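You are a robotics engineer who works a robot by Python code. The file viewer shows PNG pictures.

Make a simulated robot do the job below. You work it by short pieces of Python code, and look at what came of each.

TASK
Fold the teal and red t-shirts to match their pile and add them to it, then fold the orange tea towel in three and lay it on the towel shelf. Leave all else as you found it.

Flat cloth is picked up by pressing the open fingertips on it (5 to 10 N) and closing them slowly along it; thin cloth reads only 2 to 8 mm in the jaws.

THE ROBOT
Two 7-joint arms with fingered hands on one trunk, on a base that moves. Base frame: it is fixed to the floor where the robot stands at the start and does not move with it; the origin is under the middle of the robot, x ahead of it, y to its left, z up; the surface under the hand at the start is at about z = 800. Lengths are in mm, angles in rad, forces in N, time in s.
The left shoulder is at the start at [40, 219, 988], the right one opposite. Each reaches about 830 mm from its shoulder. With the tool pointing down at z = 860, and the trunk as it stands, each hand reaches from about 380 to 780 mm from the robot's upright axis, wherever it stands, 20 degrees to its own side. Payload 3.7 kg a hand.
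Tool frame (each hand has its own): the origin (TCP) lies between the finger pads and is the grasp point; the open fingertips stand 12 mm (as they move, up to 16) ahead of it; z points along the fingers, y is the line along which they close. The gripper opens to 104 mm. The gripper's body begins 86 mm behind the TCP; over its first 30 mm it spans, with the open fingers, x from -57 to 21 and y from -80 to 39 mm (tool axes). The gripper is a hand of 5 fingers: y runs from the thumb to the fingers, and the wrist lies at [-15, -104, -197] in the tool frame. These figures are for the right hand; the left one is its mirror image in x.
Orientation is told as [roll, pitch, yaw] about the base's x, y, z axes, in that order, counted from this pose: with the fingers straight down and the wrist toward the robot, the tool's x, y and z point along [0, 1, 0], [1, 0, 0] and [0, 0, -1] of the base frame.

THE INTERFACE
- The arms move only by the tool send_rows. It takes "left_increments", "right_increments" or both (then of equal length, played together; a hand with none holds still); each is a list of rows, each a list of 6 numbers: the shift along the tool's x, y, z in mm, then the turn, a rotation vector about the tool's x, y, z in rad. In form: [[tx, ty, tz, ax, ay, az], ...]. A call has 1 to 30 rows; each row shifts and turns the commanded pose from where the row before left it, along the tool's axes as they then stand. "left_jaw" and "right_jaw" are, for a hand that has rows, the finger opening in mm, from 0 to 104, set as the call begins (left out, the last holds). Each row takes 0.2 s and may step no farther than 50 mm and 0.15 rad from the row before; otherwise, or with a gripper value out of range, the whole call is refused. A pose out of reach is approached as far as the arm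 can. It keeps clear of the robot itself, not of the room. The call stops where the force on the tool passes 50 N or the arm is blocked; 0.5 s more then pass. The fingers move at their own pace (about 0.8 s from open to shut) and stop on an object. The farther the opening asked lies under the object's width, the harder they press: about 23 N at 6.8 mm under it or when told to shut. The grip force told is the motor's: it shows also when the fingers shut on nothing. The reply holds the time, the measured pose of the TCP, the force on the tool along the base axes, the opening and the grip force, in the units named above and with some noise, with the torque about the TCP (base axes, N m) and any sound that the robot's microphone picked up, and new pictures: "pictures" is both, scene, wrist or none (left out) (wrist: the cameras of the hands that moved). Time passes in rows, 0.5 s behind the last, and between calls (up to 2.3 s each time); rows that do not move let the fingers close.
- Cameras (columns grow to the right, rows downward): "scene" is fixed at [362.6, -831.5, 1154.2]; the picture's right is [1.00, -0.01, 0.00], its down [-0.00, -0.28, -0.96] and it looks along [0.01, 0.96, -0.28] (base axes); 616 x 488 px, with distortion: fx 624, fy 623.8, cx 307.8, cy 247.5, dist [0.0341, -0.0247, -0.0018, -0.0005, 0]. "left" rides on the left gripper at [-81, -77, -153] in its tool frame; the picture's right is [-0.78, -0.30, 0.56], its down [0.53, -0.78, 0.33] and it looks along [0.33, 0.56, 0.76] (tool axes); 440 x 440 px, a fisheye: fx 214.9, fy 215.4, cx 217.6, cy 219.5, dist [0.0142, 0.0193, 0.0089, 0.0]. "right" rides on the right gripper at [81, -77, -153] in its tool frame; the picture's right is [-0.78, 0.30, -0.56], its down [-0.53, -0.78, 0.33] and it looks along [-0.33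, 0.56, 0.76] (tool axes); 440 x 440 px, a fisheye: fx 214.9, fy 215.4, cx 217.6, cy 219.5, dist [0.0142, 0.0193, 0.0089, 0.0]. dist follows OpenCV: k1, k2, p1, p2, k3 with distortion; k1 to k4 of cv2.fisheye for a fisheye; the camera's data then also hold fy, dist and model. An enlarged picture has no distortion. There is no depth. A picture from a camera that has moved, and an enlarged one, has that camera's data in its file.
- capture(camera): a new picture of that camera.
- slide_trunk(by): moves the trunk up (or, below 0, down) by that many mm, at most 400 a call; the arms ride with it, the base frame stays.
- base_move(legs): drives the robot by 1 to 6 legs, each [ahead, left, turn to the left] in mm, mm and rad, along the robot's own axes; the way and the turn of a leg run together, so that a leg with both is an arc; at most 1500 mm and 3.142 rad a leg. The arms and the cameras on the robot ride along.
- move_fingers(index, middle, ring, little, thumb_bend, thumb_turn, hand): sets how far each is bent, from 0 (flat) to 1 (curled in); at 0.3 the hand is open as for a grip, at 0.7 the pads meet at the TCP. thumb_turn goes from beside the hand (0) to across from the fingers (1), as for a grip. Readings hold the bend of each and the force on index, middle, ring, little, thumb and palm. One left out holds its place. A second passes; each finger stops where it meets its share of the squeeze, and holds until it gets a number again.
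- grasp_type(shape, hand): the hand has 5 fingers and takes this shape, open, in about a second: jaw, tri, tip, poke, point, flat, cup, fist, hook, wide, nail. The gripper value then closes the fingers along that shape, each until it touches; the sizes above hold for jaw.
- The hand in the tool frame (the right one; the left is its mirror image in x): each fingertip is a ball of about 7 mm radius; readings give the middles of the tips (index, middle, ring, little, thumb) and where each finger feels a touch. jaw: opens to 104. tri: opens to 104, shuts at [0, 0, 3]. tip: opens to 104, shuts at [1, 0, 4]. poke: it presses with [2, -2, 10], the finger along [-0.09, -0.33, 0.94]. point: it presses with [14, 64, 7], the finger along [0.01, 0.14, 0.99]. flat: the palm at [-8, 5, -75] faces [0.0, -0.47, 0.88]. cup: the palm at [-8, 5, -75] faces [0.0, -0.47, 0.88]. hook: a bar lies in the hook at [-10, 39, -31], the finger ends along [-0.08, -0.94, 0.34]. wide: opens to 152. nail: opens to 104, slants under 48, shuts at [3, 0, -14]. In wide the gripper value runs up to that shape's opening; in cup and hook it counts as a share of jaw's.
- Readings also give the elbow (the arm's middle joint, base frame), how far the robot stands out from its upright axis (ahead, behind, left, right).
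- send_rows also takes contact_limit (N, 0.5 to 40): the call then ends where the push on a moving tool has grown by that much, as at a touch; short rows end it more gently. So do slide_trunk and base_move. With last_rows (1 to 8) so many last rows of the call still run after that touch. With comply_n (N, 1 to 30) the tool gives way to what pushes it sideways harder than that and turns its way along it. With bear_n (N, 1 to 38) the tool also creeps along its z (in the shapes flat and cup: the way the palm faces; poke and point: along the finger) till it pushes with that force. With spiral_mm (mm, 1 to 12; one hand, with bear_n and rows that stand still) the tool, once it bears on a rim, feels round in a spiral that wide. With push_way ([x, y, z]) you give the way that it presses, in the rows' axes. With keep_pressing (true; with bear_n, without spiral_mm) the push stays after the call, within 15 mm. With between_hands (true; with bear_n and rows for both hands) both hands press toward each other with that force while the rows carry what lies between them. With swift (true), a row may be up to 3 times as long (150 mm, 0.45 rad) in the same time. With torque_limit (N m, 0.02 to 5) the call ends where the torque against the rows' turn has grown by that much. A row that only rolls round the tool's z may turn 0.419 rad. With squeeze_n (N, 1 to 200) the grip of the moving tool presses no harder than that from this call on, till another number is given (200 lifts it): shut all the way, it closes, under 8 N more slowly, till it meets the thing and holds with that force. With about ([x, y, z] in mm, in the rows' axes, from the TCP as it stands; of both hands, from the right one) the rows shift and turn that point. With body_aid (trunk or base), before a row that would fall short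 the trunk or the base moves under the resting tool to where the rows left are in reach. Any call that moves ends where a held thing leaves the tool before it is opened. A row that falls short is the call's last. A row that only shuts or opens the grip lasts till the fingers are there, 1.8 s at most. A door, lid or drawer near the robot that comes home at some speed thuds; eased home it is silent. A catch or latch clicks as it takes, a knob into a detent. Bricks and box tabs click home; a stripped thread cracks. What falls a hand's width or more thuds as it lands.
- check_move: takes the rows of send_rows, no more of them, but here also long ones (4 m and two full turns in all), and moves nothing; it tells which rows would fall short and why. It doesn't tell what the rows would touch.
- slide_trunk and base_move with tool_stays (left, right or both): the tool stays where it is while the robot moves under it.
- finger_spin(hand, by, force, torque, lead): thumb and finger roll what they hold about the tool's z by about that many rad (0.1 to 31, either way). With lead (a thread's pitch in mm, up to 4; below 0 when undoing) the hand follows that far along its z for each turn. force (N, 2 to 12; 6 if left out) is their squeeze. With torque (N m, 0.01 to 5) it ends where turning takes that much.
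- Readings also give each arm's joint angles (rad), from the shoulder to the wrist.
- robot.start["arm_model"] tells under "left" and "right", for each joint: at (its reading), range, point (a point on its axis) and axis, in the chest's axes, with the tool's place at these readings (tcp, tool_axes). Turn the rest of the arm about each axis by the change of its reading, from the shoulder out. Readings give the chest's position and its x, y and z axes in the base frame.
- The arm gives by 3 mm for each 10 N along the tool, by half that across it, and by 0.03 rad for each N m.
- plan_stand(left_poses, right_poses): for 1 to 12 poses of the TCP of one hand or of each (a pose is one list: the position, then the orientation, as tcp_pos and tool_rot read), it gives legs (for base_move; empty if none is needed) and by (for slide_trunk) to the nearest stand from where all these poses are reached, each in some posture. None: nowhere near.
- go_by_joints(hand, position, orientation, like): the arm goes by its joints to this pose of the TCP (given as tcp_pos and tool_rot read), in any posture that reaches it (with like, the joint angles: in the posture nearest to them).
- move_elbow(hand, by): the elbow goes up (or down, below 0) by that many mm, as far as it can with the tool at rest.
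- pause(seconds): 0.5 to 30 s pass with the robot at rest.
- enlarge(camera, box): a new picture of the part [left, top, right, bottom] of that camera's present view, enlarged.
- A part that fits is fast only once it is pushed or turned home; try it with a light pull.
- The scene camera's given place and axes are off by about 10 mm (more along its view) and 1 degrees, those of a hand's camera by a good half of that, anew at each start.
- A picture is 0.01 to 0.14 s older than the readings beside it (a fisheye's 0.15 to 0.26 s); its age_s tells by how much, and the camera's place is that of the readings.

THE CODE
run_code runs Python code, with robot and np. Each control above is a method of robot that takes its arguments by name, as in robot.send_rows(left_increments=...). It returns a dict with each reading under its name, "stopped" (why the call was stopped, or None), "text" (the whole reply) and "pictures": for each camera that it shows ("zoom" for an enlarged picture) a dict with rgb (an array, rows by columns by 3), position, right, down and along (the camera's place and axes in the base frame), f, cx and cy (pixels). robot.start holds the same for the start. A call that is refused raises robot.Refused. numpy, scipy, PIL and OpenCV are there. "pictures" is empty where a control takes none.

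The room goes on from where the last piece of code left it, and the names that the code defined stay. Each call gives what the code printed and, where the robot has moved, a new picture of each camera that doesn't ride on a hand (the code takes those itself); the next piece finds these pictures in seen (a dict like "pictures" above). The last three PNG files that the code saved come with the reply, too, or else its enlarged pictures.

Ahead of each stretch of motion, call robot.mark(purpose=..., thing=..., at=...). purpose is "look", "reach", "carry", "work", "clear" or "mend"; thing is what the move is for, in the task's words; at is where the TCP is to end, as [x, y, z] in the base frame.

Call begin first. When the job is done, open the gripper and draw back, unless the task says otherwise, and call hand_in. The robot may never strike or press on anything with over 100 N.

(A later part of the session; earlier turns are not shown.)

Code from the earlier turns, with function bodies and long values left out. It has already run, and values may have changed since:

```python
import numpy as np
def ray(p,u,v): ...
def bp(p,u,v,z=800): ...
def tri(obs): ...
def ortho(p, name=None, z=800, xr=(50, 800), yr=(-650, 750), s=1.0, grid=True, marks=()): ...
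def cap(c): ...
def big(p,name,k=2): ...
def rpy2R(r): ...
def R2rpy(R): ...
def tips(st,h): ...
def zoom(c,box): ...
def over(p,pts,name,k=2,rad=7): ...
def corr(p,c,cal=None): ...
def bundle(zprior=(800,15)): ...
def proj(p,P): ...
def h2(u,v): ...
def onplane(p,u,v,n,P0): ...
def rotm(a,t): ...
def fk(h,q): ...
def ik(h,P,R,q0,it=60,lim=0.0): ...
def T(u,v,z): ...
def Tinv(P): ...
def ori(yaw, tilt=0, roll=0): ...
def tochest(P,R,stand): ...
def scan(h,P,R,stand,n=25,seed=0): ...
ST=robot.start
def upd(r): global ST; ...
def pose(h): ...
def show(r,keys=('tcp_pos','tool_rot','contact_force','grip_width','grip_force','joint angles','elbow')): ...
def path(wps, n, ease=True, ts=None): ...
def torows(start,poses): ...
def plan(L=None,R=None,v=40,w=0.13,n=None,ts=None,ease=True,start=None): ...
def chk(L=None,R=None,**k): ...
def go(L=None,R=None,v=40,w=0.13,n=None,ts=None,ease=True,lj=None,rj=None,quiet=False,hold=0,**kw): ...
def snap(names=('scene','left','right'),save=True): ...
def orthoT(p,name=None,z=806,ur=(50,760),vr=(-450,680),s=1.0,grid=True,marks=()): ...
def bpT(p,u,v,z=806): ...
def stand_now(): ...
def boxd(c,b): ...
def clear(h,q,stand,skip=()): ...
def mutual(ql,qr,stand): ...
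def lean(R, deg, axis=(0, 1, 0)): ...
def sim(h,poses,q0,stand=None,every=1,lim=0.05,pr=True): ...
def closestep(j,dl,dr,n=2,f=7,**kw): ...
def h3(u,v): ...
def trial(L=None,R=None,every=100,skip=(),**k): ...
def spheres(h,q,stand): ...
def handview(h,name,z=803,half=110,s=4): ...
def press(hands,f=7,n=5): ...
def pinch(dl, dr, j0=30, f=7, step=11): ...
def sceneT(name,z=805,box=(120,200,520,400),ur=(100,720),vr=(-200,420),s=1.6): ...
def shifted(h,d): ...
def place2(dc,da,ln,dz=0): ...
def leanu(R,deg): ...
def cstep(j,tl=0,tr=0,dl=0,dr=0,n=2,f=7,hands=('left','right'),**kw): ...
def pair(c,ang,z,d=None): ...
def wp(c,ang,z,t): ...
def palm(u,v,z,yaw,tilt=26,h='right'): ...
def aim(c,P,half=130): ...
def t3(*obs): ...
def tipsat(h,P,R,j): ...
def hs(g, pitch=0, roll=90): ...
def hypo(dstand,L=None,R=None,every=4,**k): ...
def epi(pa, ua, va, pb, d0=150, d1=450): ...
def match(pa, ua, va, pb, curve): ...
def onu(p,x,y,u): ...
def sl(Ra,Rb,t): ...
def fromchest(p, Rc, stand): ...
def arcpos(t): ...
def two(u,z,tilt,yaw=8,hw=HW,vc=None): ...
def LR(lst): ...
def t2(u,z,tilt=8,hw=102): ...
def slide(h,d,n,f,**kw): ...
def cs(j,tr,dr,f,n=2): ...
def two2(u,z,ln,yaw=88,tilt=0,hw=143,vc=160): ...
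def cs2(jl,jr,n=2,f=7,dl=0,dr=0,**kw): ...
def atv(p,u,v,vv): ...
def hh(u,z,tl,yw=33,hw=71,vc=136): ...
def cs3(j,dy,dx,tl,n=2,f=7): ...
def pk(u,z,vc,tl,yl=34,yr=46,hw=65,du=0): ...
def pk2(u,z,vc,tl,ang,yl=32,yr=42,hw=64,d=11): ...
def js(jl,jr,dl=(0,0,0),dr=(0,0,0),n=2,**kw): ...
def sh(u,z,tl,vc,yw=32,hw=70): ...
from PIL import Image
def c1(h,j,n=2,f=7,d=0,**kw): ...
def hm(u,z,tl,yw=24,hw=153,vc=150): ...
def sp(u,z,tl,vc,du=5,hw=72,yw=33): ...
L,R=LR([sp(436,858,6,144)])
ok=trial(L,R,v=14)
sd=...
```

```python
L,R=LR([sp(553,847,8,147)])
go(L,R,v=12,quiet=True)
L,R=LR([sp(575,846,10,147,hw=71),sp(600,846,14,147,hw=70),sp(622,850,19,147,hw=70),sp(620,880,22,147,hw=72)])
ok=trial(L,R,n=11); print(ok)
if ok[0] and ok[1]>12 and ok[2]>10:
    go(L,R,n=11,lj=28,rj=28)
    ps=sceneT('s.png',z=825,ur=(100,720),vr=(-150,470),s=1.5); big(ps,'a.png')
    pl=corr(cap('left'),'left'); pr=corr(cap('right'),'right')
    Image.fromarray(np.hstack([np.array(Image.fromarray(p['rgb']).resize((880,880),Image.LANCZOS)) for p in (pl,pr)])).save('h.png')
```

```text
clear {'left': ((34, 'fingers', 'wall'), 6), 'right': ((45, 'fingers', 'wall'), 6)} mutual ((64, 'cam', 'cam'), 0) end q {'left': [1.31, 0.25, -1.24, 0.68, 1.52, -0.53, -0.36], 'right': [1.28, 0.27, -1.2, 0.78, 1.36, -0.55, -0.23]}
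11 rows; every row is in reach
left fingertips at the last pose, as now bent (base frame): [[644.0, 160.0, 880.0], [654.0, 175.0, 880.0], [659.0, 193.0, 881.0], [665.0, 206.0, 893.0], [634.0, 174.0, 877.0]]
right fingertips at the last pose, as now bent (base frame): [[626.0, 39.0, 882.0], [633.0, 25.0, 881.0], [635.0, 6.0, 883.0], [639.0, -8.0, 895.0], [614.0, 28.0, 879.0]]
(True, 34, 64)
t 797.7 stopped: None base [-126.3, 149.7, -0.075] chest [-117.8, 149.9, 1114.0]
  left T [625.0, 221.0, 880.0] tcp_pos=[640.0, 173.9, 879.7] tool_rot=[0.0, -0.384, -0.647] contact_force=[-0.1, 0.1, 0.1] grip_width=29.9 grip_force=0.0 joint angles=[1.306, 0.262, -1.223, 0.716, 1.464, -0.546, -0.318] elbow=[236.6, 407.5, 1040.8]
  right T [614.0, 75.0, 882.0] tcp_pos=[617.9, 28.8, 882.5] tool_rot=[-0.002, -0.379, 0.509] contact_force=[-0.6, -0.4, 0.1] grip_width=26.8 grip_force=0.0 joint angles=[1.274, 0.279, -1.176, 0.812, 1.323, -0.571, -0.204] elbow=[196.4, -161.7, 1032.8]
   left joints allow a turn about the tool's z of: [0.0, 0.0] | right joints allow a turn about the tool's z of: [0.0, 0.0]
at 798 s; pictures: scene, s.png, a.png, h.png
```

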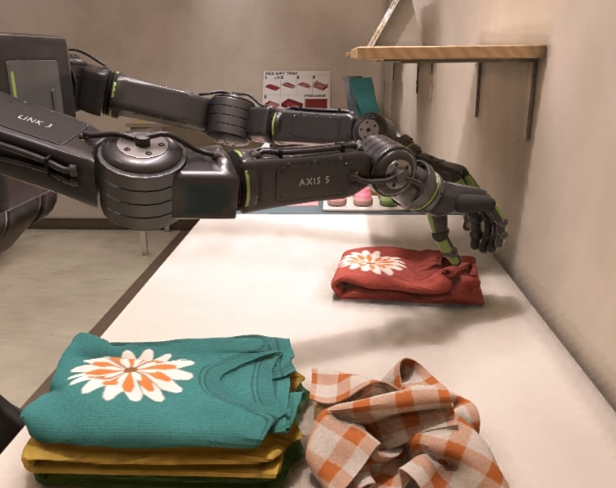

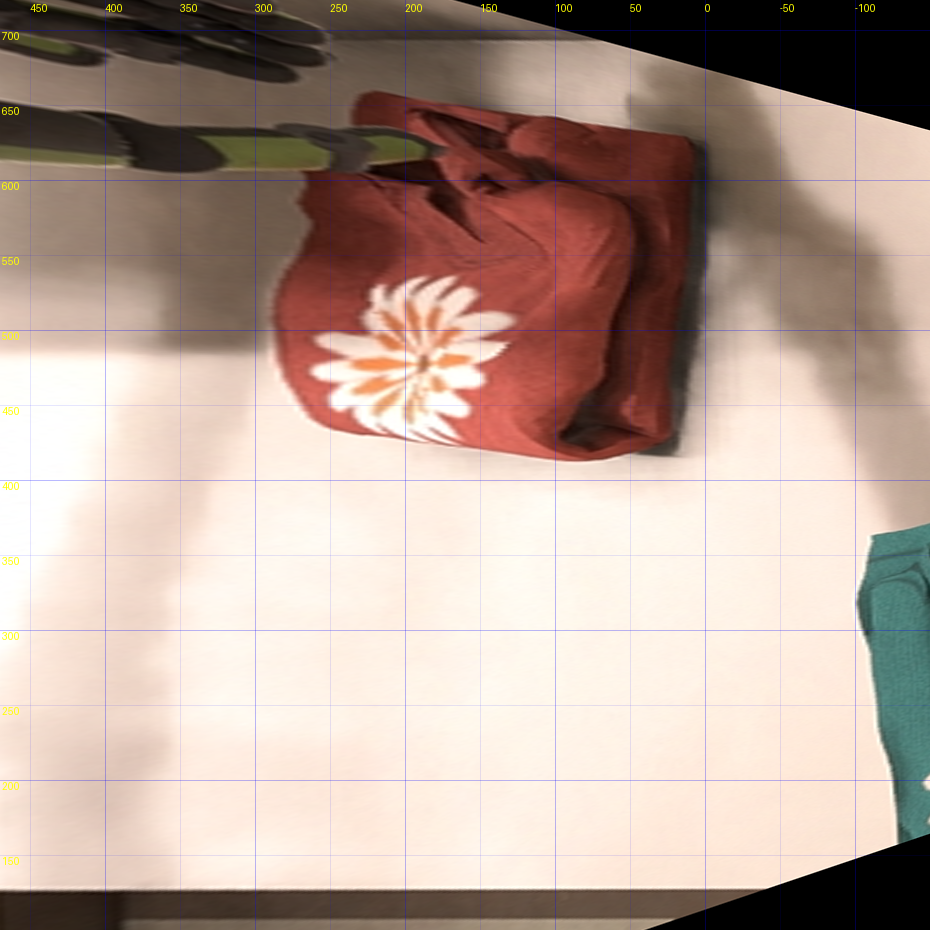

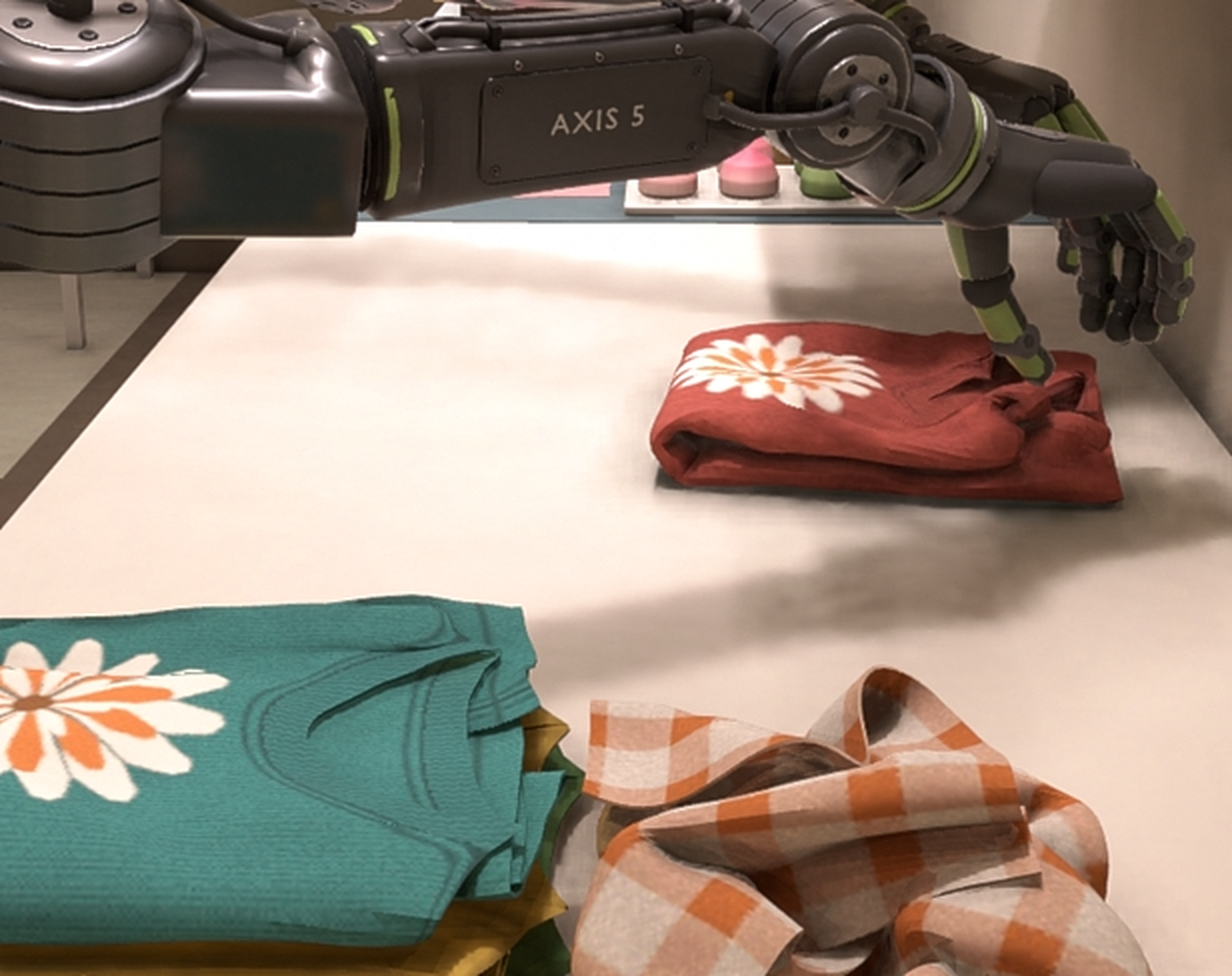

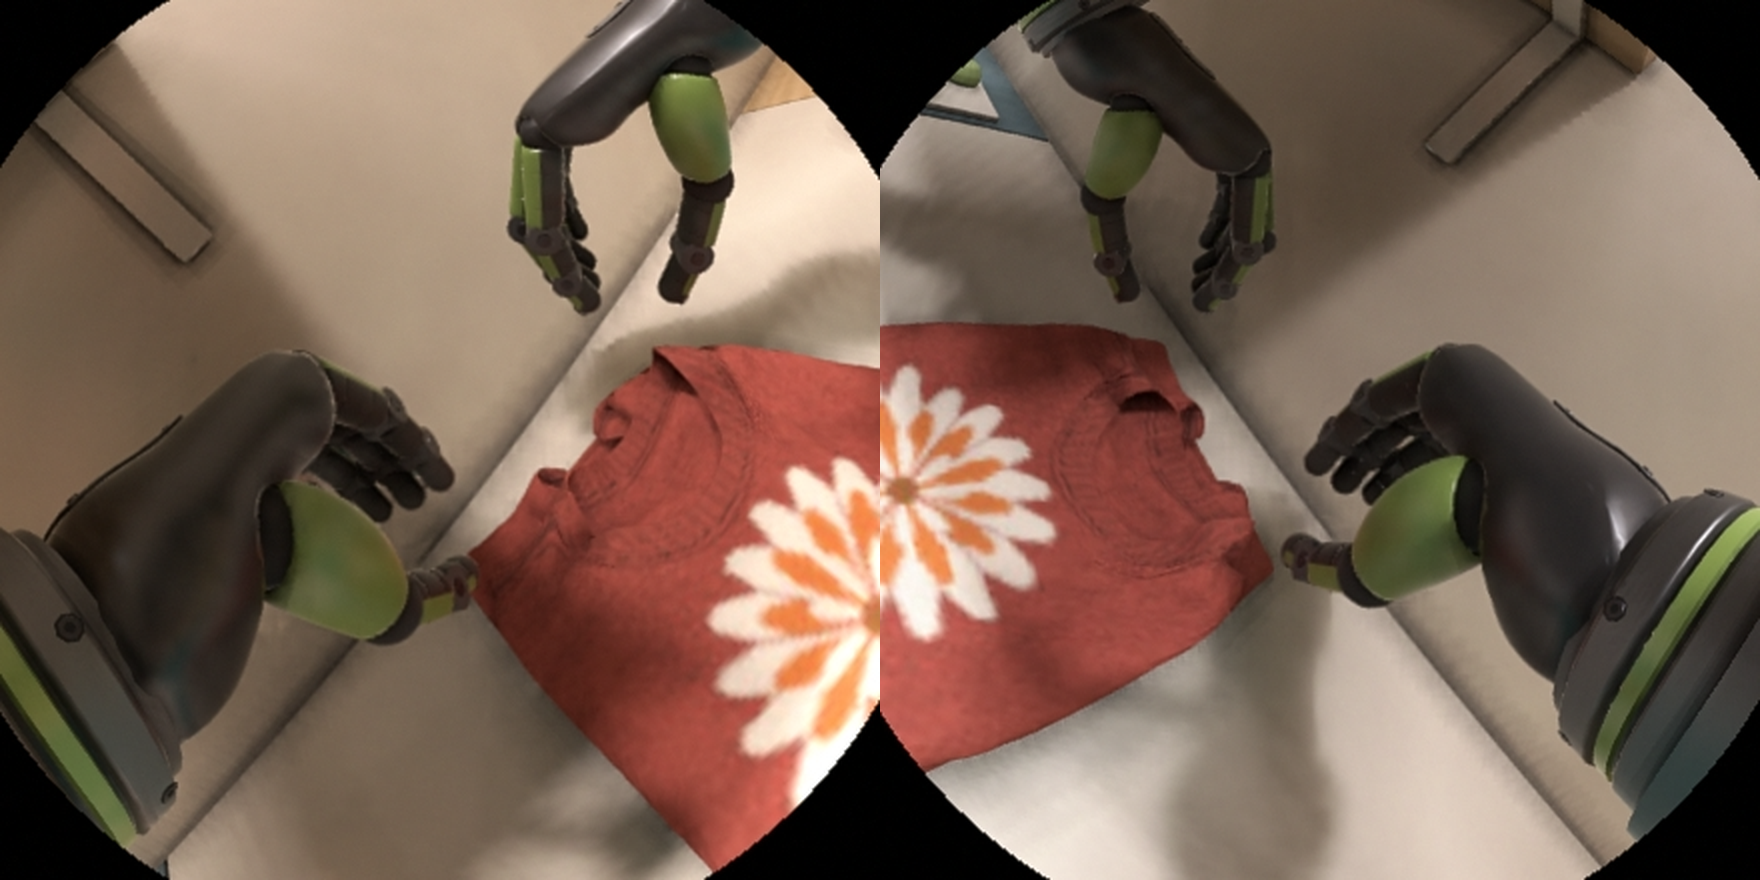

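```python
orthoT(pl,'o.png',z=830,ur=(380,700),vr=(-10,310),s=2.8); orthoT(pr,'o2.png',z=830,ur=(380,700),vr=(-10,310),s=2.8)
c=aim('scene',T(530,150,820),150); big(c,'c.png')
print(t3((ps,768,374),(pr,903-880,490),(pl,872,612)))
```

```text
(array([475.7, 162.8, 833.3]), [[1.0, 0.0], [3.0, -1.0], [5.0, 2.0]])
at 798 s; pictures: o.png, o2.png, c.png
```

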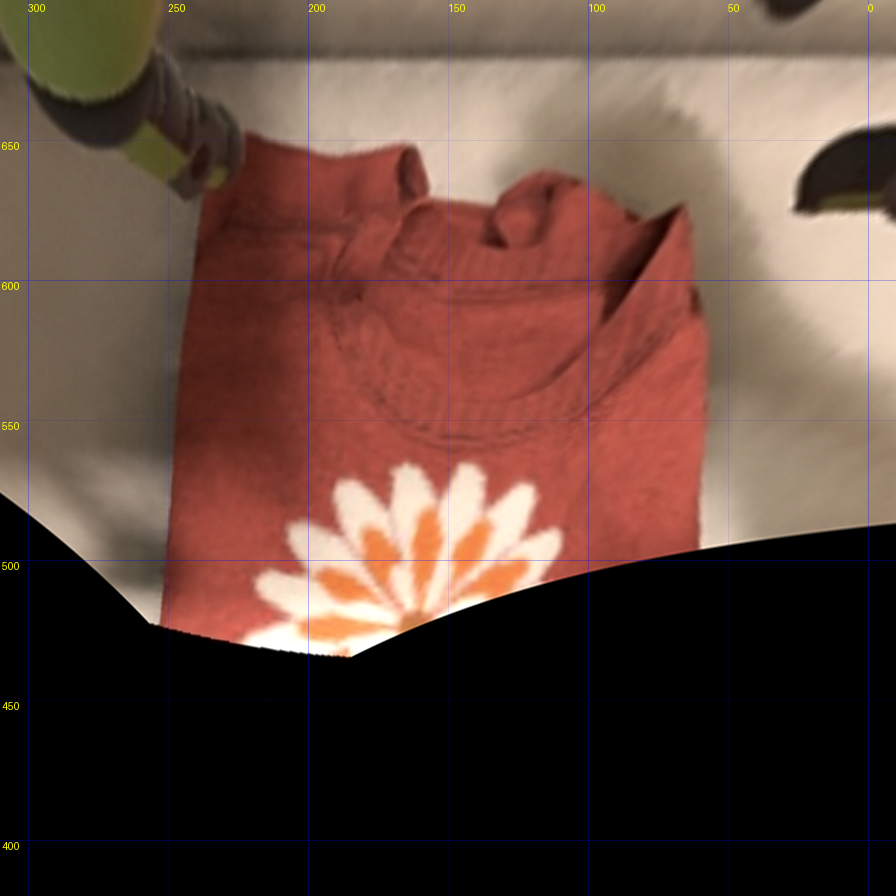

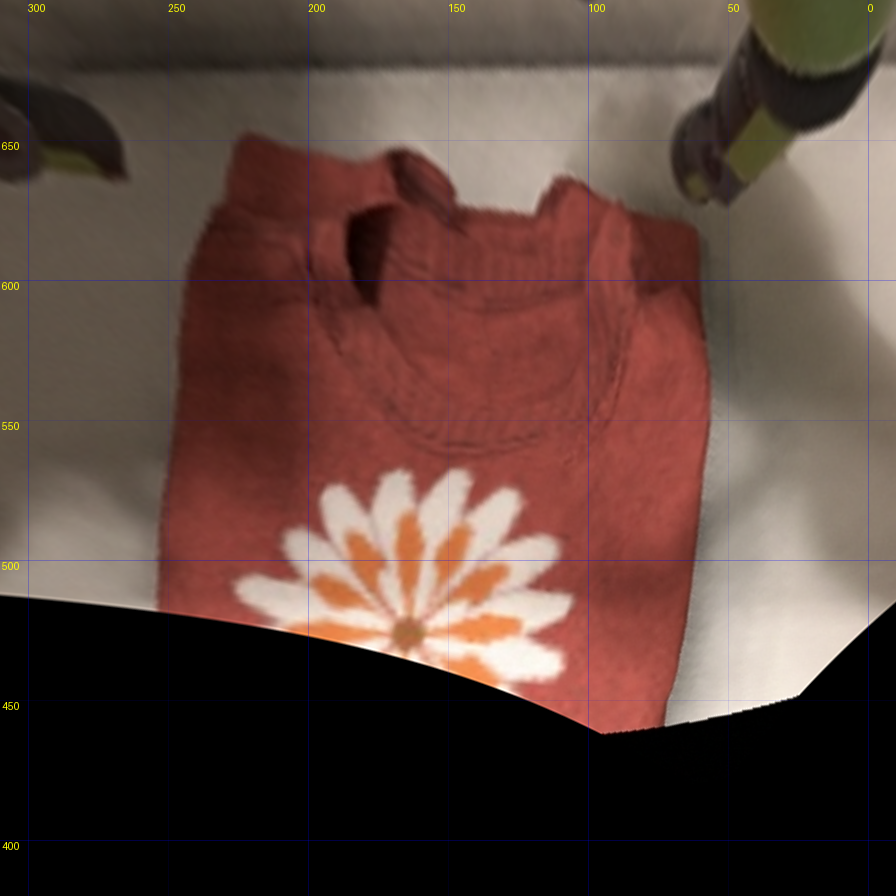

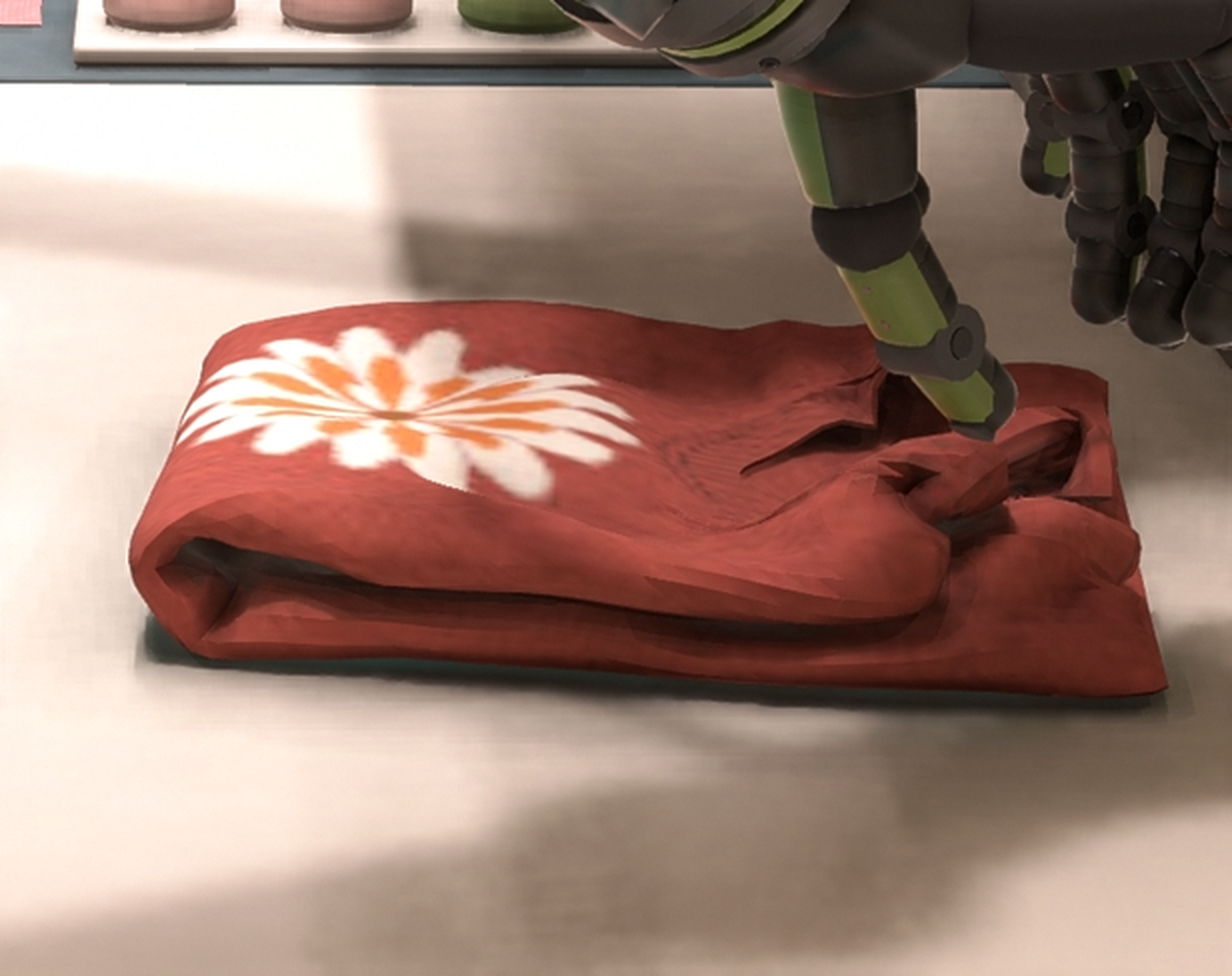

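```python
def sd2(uc,vc,z,hw,tl,psi=-6,yw=88,ln=0):
    a=np.radians(psi); n=np.array([-np.sin(a),np.cos(a)])
    pl_=np.array([uc,vc])+hw*n; pr_=np.array([uc,vc])-hw*n
    ax=(n[0],n[1],0)
    return (T(pl_[0],pl_[1],z),lean(ori(-yw+psi,tl),ln,ax)),(T(pr_[0],pr_[1],z),lean(ori(yw+psi,tl),ln,ax))
for hw,tl,yw in((71,12,88),(56,14,88),(56,18,80),(56,14,70)):
    L,R=LR([sd2(540,155,885,85,16,yw=60),sd2(490,160,860,72,14,yw=yw),sd2(490,160,822,hw,tl,yw=yw)])
    rows,PP=plan(L,R,v=20); Q={h:sim(h,PP[h],ST[h+'_joint angles'],every=100,lim=0.02,pr=False) for h in PP}; sd=stand_now()
    print(hw,tl,yw,mutual(Q['left'][-1],Q['right'][-1],sd),min(clear('left',q,sd) for q in Q['left']),np.round(Q['left'][-1],2),np.round(Q['right'][-1],2))
```

```text
71 12 88 (41, 'fingers', 'fingers') (31, 'wrist', 'shelf') [ 1.28  0.22 -1.12  0.45  1.97 -1.41 -1.56] [ 1.19  0.28 -1.07  0.76  1.83 -1.17 -1.22]
56 14 88 (15, 'fingers', 'fingers') (31, 'wrist', 'shelf') [ 1.26  0.22 -1.14  0.5   2.01 -1.36 -1.55] [ 1.18  0.25 -1.05  0.74  1.84 -1.15 -1.23]
56 18 80 (28, 'fingers', 'fingers') (31, 'wrist', 'shelf') [ 1.23  0.19 -0.99  0.41  1.94 -1.32 -1.53] [ 1.1   0.35 -1.04  0.94  1.82 -0.99 -1.08]
56 14 70 (28, 'fingers', 'fingers') (31, 'wrist', 'shelf') [ 1.16  0.34 -1.04  0.79  1.83 -1.11 -1.18] [ 1.11  0.41 -1.13  1.11  1.63 -0.84 -0.72]
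at 798 s; pictures: none, as the robot has not moved
```

```python
robot.mark(purpose='reach',thing='red t-shirt',at=T(488,160,822).tolist())
L,R=LR([sd2(545,155,885,82,17,yw=56),sd2(488,160,858,73,13,yw=80)])
ok=trial(L,R,v=20); print(ok)
if ok[0] and ok[1]>12 and ok[2]>12:
    go(L,R,v=20,lj=50,rj=50)
    handview('left','a.png',z=818,half=100,s=4); handview('right','b.png',z=818,half=100,s=4)
    c=aim('scene',T(500,150,825),130); big(c,'c.png')
```

```text
clear {'left': ((33, 'wrist', 'shelf'), 7), 'right': ((53, 'fingers', 'wall'), 0)} mutual ((54, 'fingers', 'fingers'), 12) end q {'left': [1.29, 0.27, -1.04, 0.56, 1.9, -1.35, -1.38], 'right': [1.19, 0.4, -1.09, 1.02, 1.77, -1.05, -0.94]}
13 rows; every row is in reach
left fingertips at the last pose, as now bent (base frame): [[504.0, 173.0, 859.0], [521.0, 173.0, 859.0], [538.0, 173.0, 863.0], [552.0, 174.0, 875.0], [510.0, 215.0, 850.0]]
right fingertips at the last pose, as now bent (base frame): [[488.0, 74.0, 857.0], [504.0, 68.0, 858.0], [520.0, 62.0, 862.0], [533.0, 56.0, 874.0], [479.0, 33.0, 849.0]]
(True, 33, 54)
t 801.5 stopped: None base [-126.3, 149.7, -0.075] chest [-118.0, 149.9, 1114.2]
  left T [494.0, 231.0, 857.0] tcp_pos=[510.1, 194.2, 857.4] tool_rot=[0.002, -0.225, -1.575] contact_force=[-0.2, -0.2, 0.9] grip_width=49.7 grip_force=0.1 joint angles=[1.283, 0.283, -1.042, 0.604, 1.897, -1.339, -1.361] elbow=[238.1, 415.6, 1037.8]
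  right T [480.0, 88.0, 856.0] tcp_pos=[485.3, 52.6, 856.4] tool_rot=[0.001, -0.235, 1.211] contact_force=[0.0, -1.1, -0.2] grip_width=48.5 grip_force=0.0 joint angles=[1.185, 0.408, -1.082, 1.037, 1.765, -1.044, -0.923] elbow=[175.8, -203.1, 1012.3]
   left joints allow a turn about the tool's z of: [0.0, -3.142] | right joints allow a turn about the tool's z of: [2.967, -0.524]
at 801 s; pictures: scene, a.png, b.png, c.png
```

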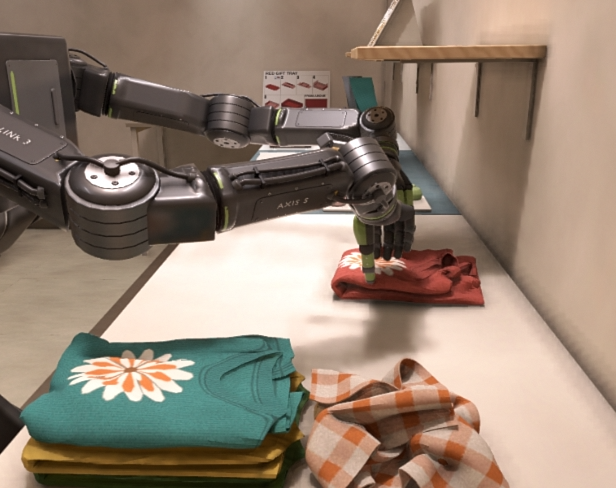

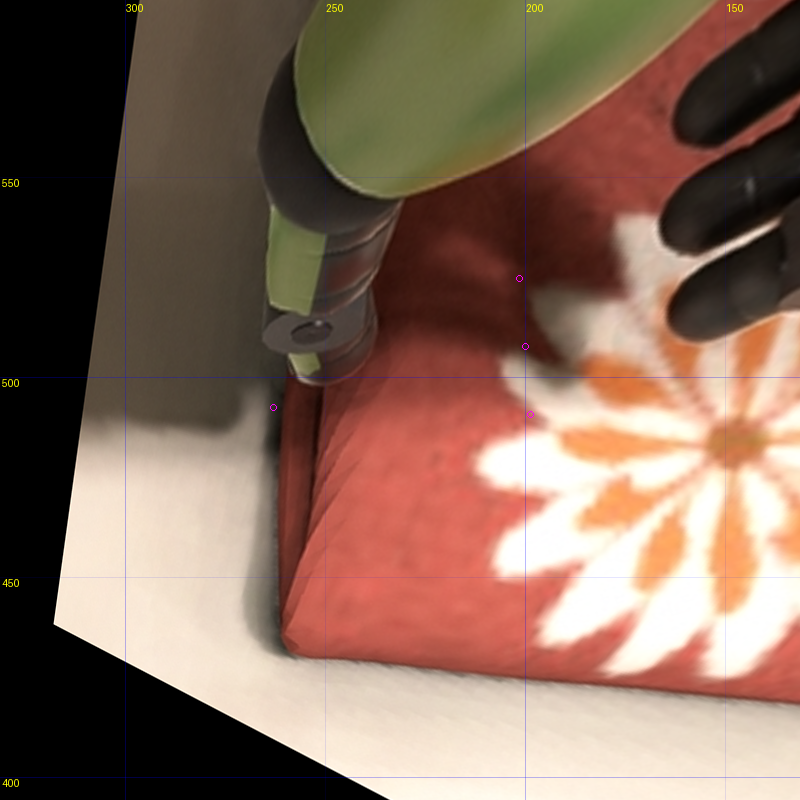

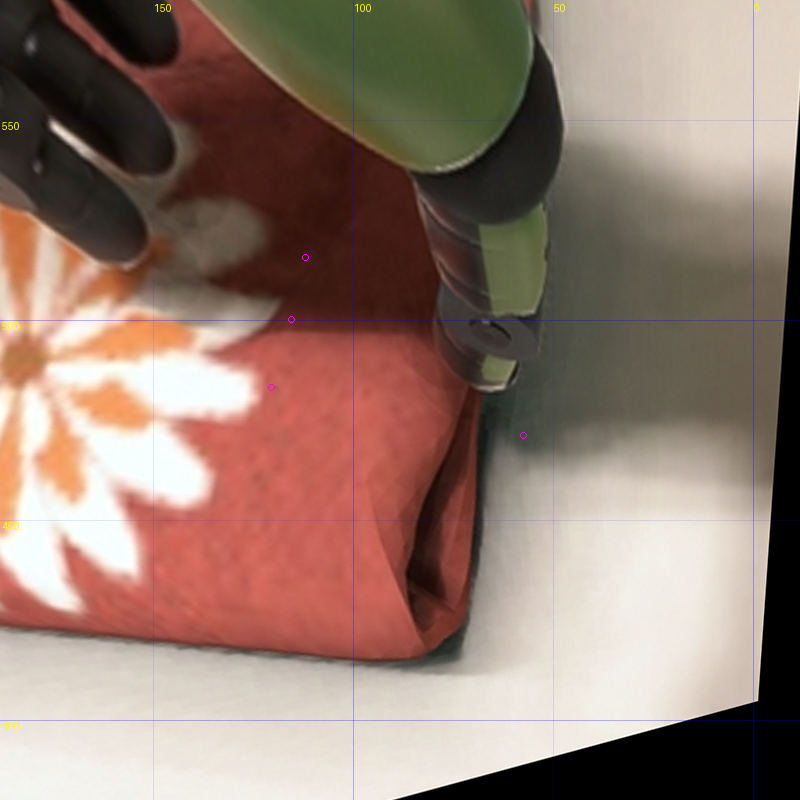

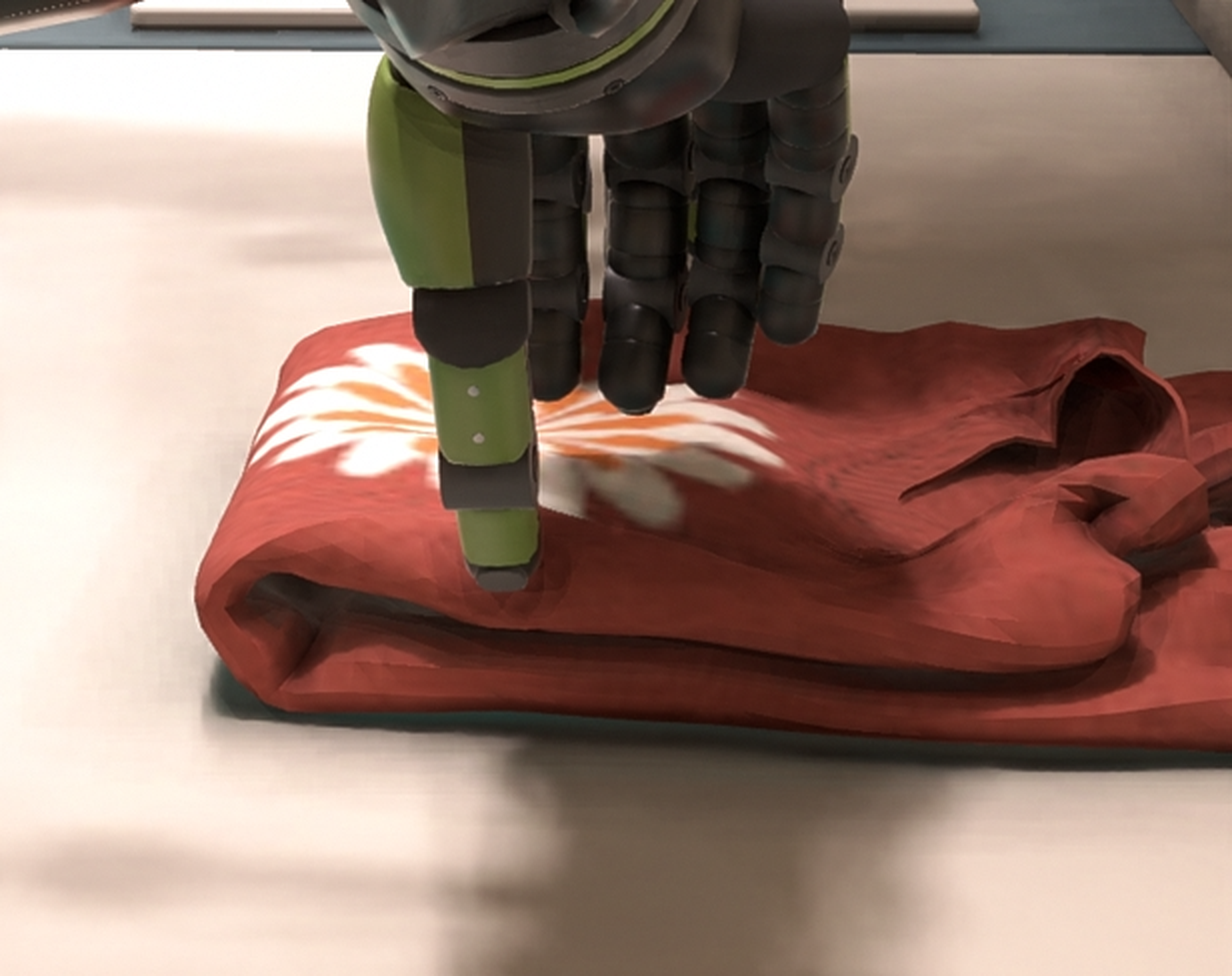

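```python
RL=ori(-86,14); RR=ori(74,14)
go([(T(500,236,845),RL),(T(501,236,823),RL)],[(T(488,89,845),RR),(T(489,89,823),RR)],v=10,quiet=True)
cs2(50,50,n=3,f=8,squeeze_n=22); cs2(43,43,f=8,dl=3,dr=3); cs2(36,36,f=8,dl=3,dr=3); cs2(29,29,f=8,dl=3,dr=3)
a=aim('left',pose('left')[0],60); big(a,'a.png'); b=aim('right',pose('right')[0],60); big(b,'b.png')
c=aim('scene',T(490,100,825),90); big(c,'c.png')
```

```text
50 50 [('l', 8.1, 49.8, 0.1, [817.0, 817.2, 802.4]), ('r', 8.6, 48.9, 0.1, [816.7, 816.6, 801.9])] None
43 43 [('l', 1.0, 29.2, 2.8, [812.3, 812.8, 807.9]), ('r', 3.9, 38.2, 0.0, [813.8, 814.1, 802.0])] None
36 36 [('l', 1.9, 37.3, 0.0, [812.7, 813.1, 802.1]), ('r', 5.6, 34.3, 0.1, [812.3, 812.4, 803.3])] None
29 29 [('l', 1.6, 23.1, 6.5, [812.4, 811.8, 810.1]), ('r', 3.1, 23.2, 6.2, [810.8, 812.2, 811.3])] None
at 808 s; pictures: scene, a.png, b.png, c.png
```

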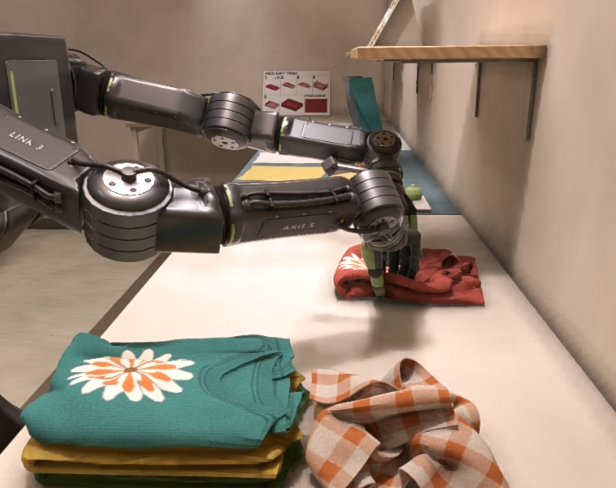

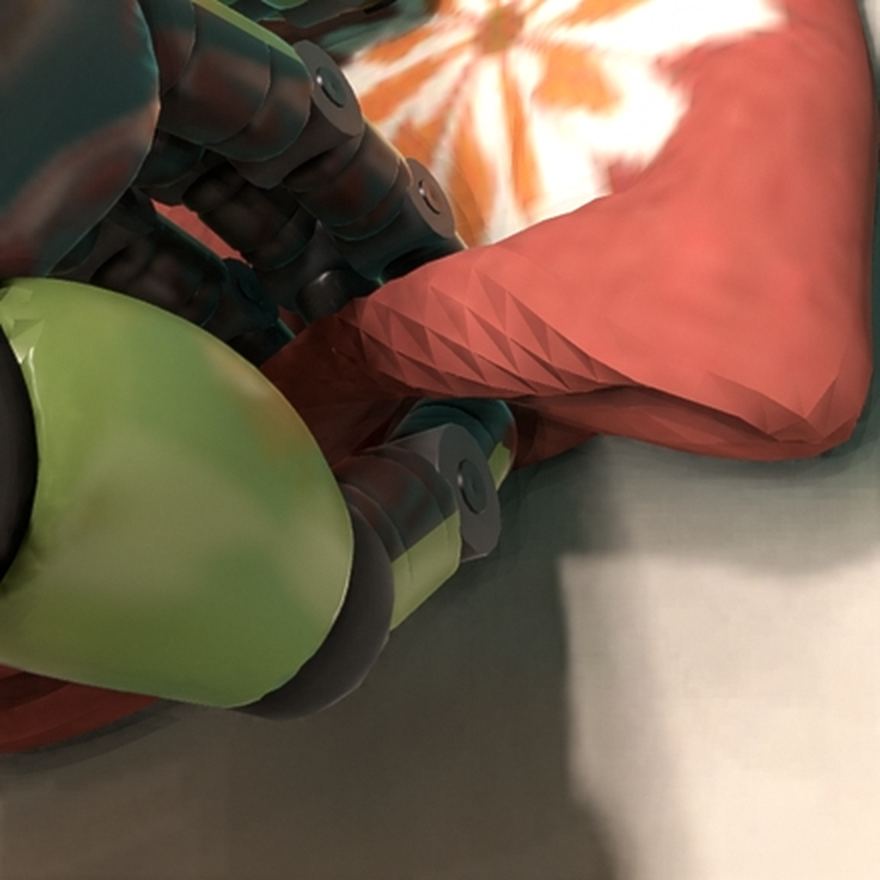

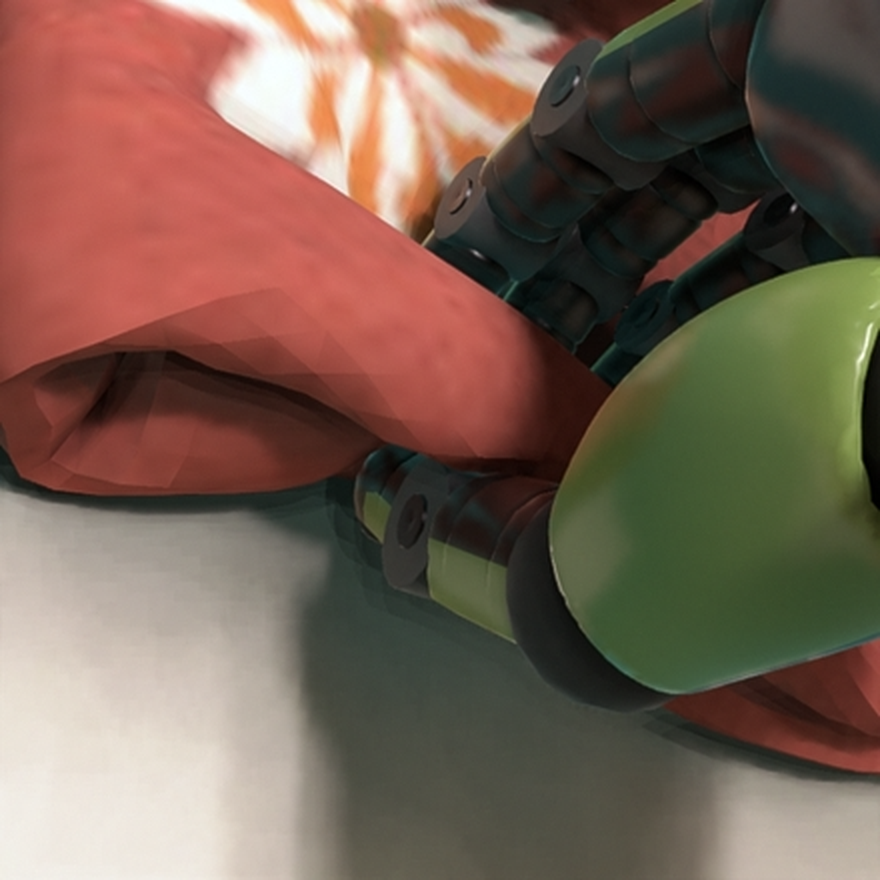

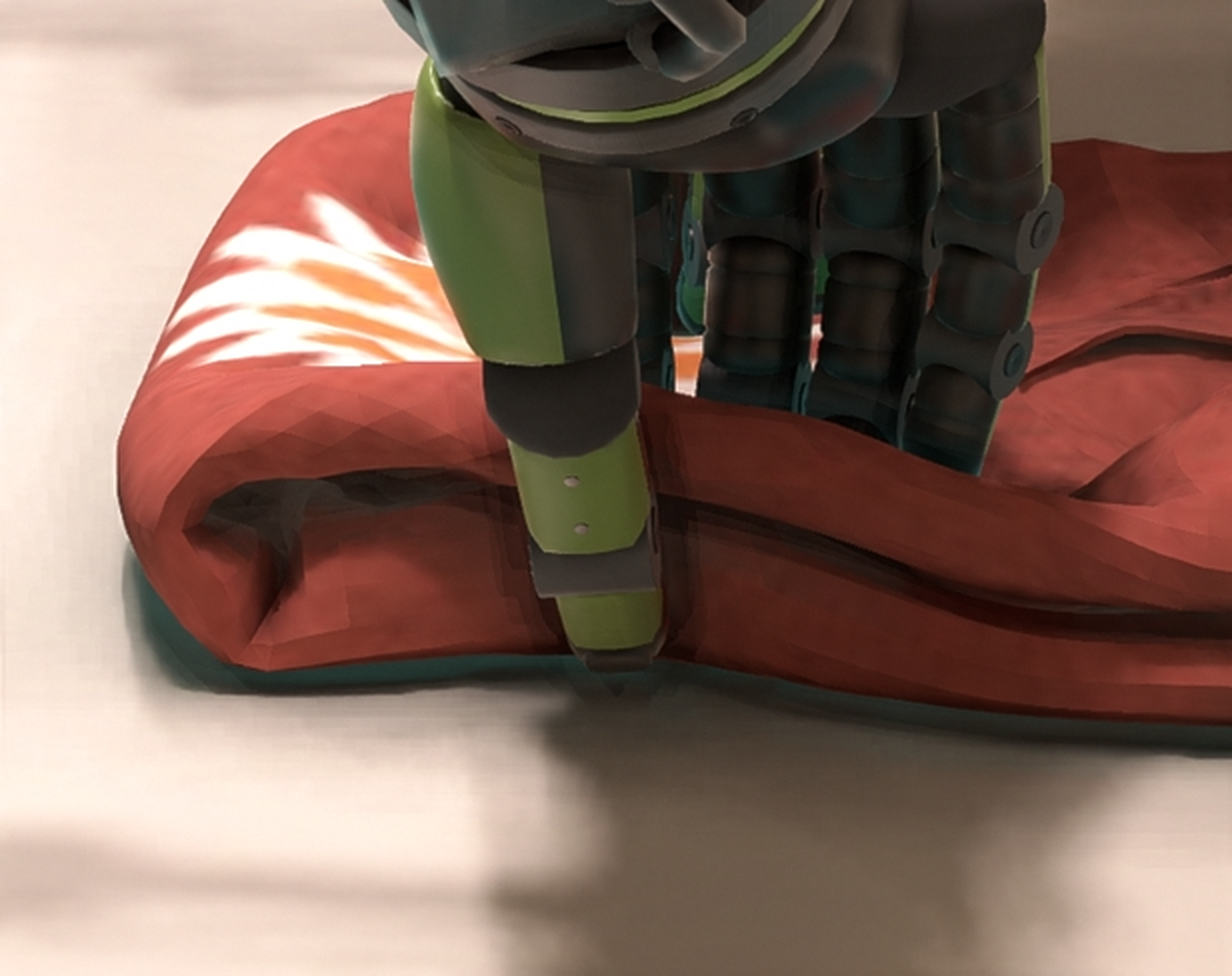

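```python
def ct(j,dt,d=0,n=3,f=8):
    rows=[[0,d/n,0,0,0,0]]*n
    out={}
    for h in('left','right'):
        R0=pose(h)[1]; ax=R0[:,0]
        # sign that raises the fingers' side
        s=np.sign((rotm(ax,0.1)@R0)[2,1]-R0[2,1])
        out[h+'_increments']=[[0,d/n,0,s*np.radians(dt)/n,0,0]]*n; out[h+'_jaw']=j
    r=upd(robot.send_rows(**out,bear_n=f))
    print(j,[(h[0],r[h+'_contact_force'][2],r[h+'_grip_width'],r[h+'_grip_force'],np.round(tips(ST,h)[[0,1,4],2]-7,1).tolist(),r.get(h+'_finger forces')) for h in ('left','right')],r['stopped']); return r
r=ct(25,6,0,n=4)
print([k for k in r if 'left' in k])
a=aim('left',pose('left')[0],60); big(a,'a.png'); b=aim('right',pose('right')[0],60); big(b,'b.png')
```

```text
25 [('l', 4.2, 26.5, 0.0, [811.7, 811.9, 803.6], [0.0, 0.0, 0.0, 0.0, 2.7, 0.0]), ('r', 6.8, 24.5, 0.1, [813.1, 812.9, 803.3], [0.0, 0.1, 0.0, 0.0, 5.3, 0.0])] None
['left_tcp_pos', 'left_tool_rot', 'left_contact_force', 'left_ft_torque', 'left_grip_width', 'left_grip_force', 'left_shape', 'left_bend', 'left_finger forces', 'left_fingertips', 'left_touch', 'left_joint angles', 'left_elbow', 'left hand out of reach, approached as far as the arm can', "left joints allow a turn about the tool's z of", 'trunk travel left (down, up)']
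at 809 s; pictures: scene, a.png, b.png
```

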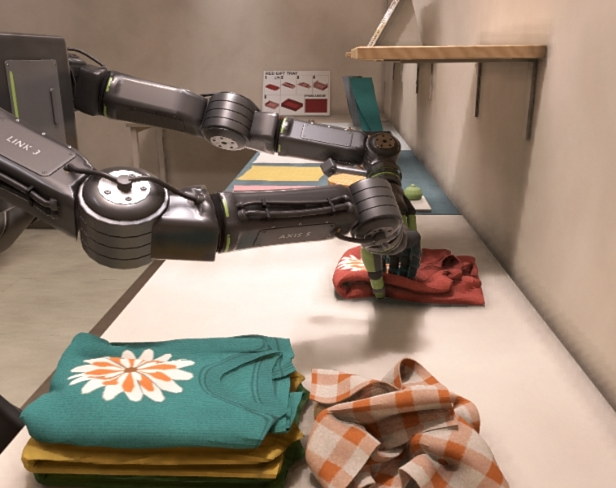

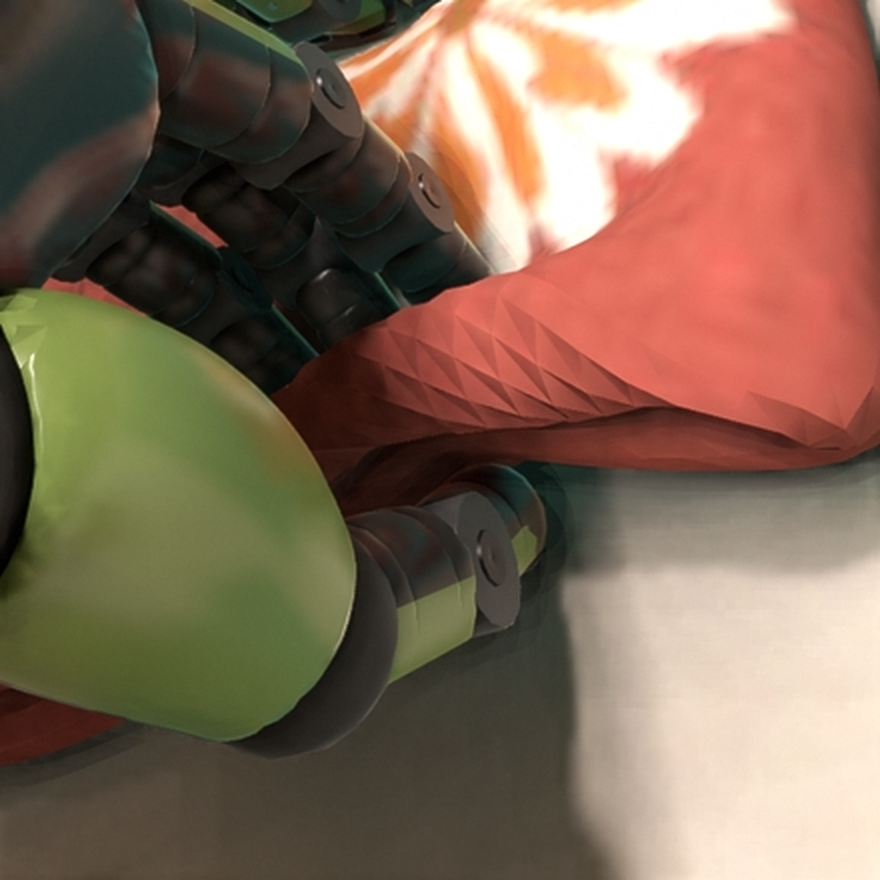

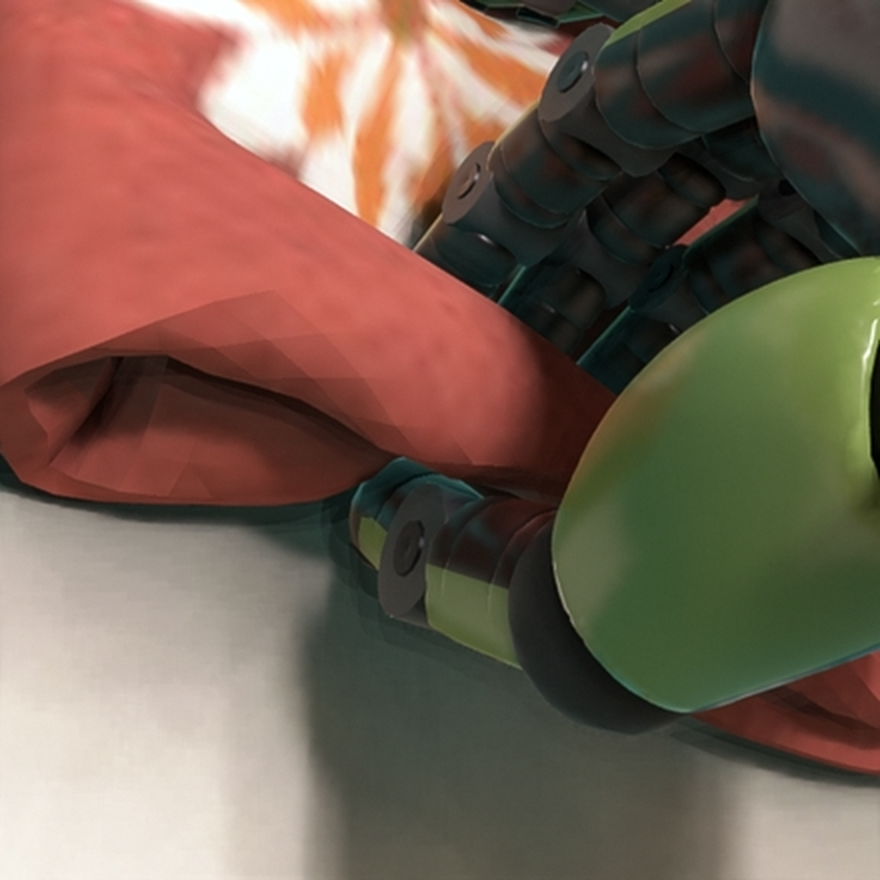

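```python
print(r['left hand out of reach, approached as far as the arm can'])
cs2(21,20,f=8,dl=2,dr=2); cs2(16,15,f=8,dl=2,dr=2); cs2(10,10,f=8,dl=1,dr=1); cs2(0,0,n=3,f=8,squeeze_n=26)
PL=Tinv(pose('left')[0]); PR=Tinv(pose('right')[0]); print(PL,PR)
L=[(T(PL[0]-22,PL[1]+3,856),ori(-85,17))]; R=[(T(PR[0]-22,PR[1],856),ori(75,17))]
ok=trial(L,R,v=12); print(ok)
go(L,R,v=12)
a=aim('left',pose('left')[0],90); big(a,'a.png'); b=aim('right',pose('right')[0],90); big(b,'b.png')
c=aim('scene',T(500,100,835),140); big(c,'c.png')
```

```text
row 2 (row 2: the arm is stretched; short by 0.0 mm and 0.017 rad)
21 20 [('l', 8.5, 17.1, 0.3, [809.0, 808.5, 802.4]), ('r', 9.2, 17.8, 0.3, [808.3, 809.5, 802.5])] None
16 15 [('l', 10.3, 16.5, 0.0, [809.4, 810.0, 804.2]), ('r', 5.8, 15.8, 3.9, [809.2, 810.4, 805.6])] None
10 10 [('l', 8.5, 11.1, 9.7, [807.2, 807.8, 804.0]), ('r', 7.6, 11.5, 6.5, [808.4, 809.1, 803.9])] None
0 0 [('l', 8.4, 9.0, 22.7, [808.8, 809.0, 806.6]), ('r', 7.6, 6.5, 23.4, [808.7, 809.0, 805.8])] None
[501.12363658 216.63321736 816.1       ] [495.58021559 105.01547466 816.3       ]
clear {'left': ((63, 'wrist', 'shelf'), 5), 'right': ((54, 'elbow', 'pile'), 0)} mutual ((26, 'fingers', 'fingers'), 0) end q {'left': [1.18, 0.33, -0.93, 0.75, 1.85, -1.3, -1.3], 'right': [1.15, 0.39, -1.07, 1.03, 1.81, -1.01, -0.98]}
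6 rows; every row is in reach
left fingertips at the last pose, as now bent (base frame): [[488.0, 172.0, 850.0], [505.0, 173.0, 850.0], [522.0, 176.0, 852.0], [537.0, 181.0, 864.0], [493.0, 191.0, 847.0]]
right fingertips at the last pose, as now bent (base frame): [[476.0, 85.0, 850.0], [494.0, 79.0, 851.0], [508.0, 69.0, 852.0], [522.0, 61.0, 864.0], [476.0, 65.0, 847.0]]
(True, 54, 26)
t 817.0 stopped: None base [-126.3, 149.7, -0.075] chest [-117.6, 149.0, 1114.2]
  left T [479.0, 221.0, 851.0] tcp_pos=[494.1, 184.9, 850.6] tool_rot=[-0.007, -0.294, -1.554] contact_force=[0.0, -1.0, -0.3] grip_width=5.2 grip_force=23.1 joint angles=[1.175, 0.339, -0.934, 0.78, 1.848, -1.295, -1.286] elbow=[223.7, 435.3, 1007.6]
  right T [473.0, 106.0, 851.0] tcp_pos=[479.3, 70.8, 850.8] tool_rot=[0.009, -0.287, 1.232] contact_force=[-0.5, -0.4, -0.6] grip_width=3.8 grip_force=22.9 joint angles=[1.15, 0.396, -1.07, 1.052, 1.794, -1.012, -0.955] elbow=[171.1, -199.3, 1001.1]
   left joints allow a turn about the tool's z of: [0.175, -3.316] | right joints allow a turn about the tool's z of: [3.142, -0.524]
at 817 s; pictures: scene, a.png, b.png, c.png
```

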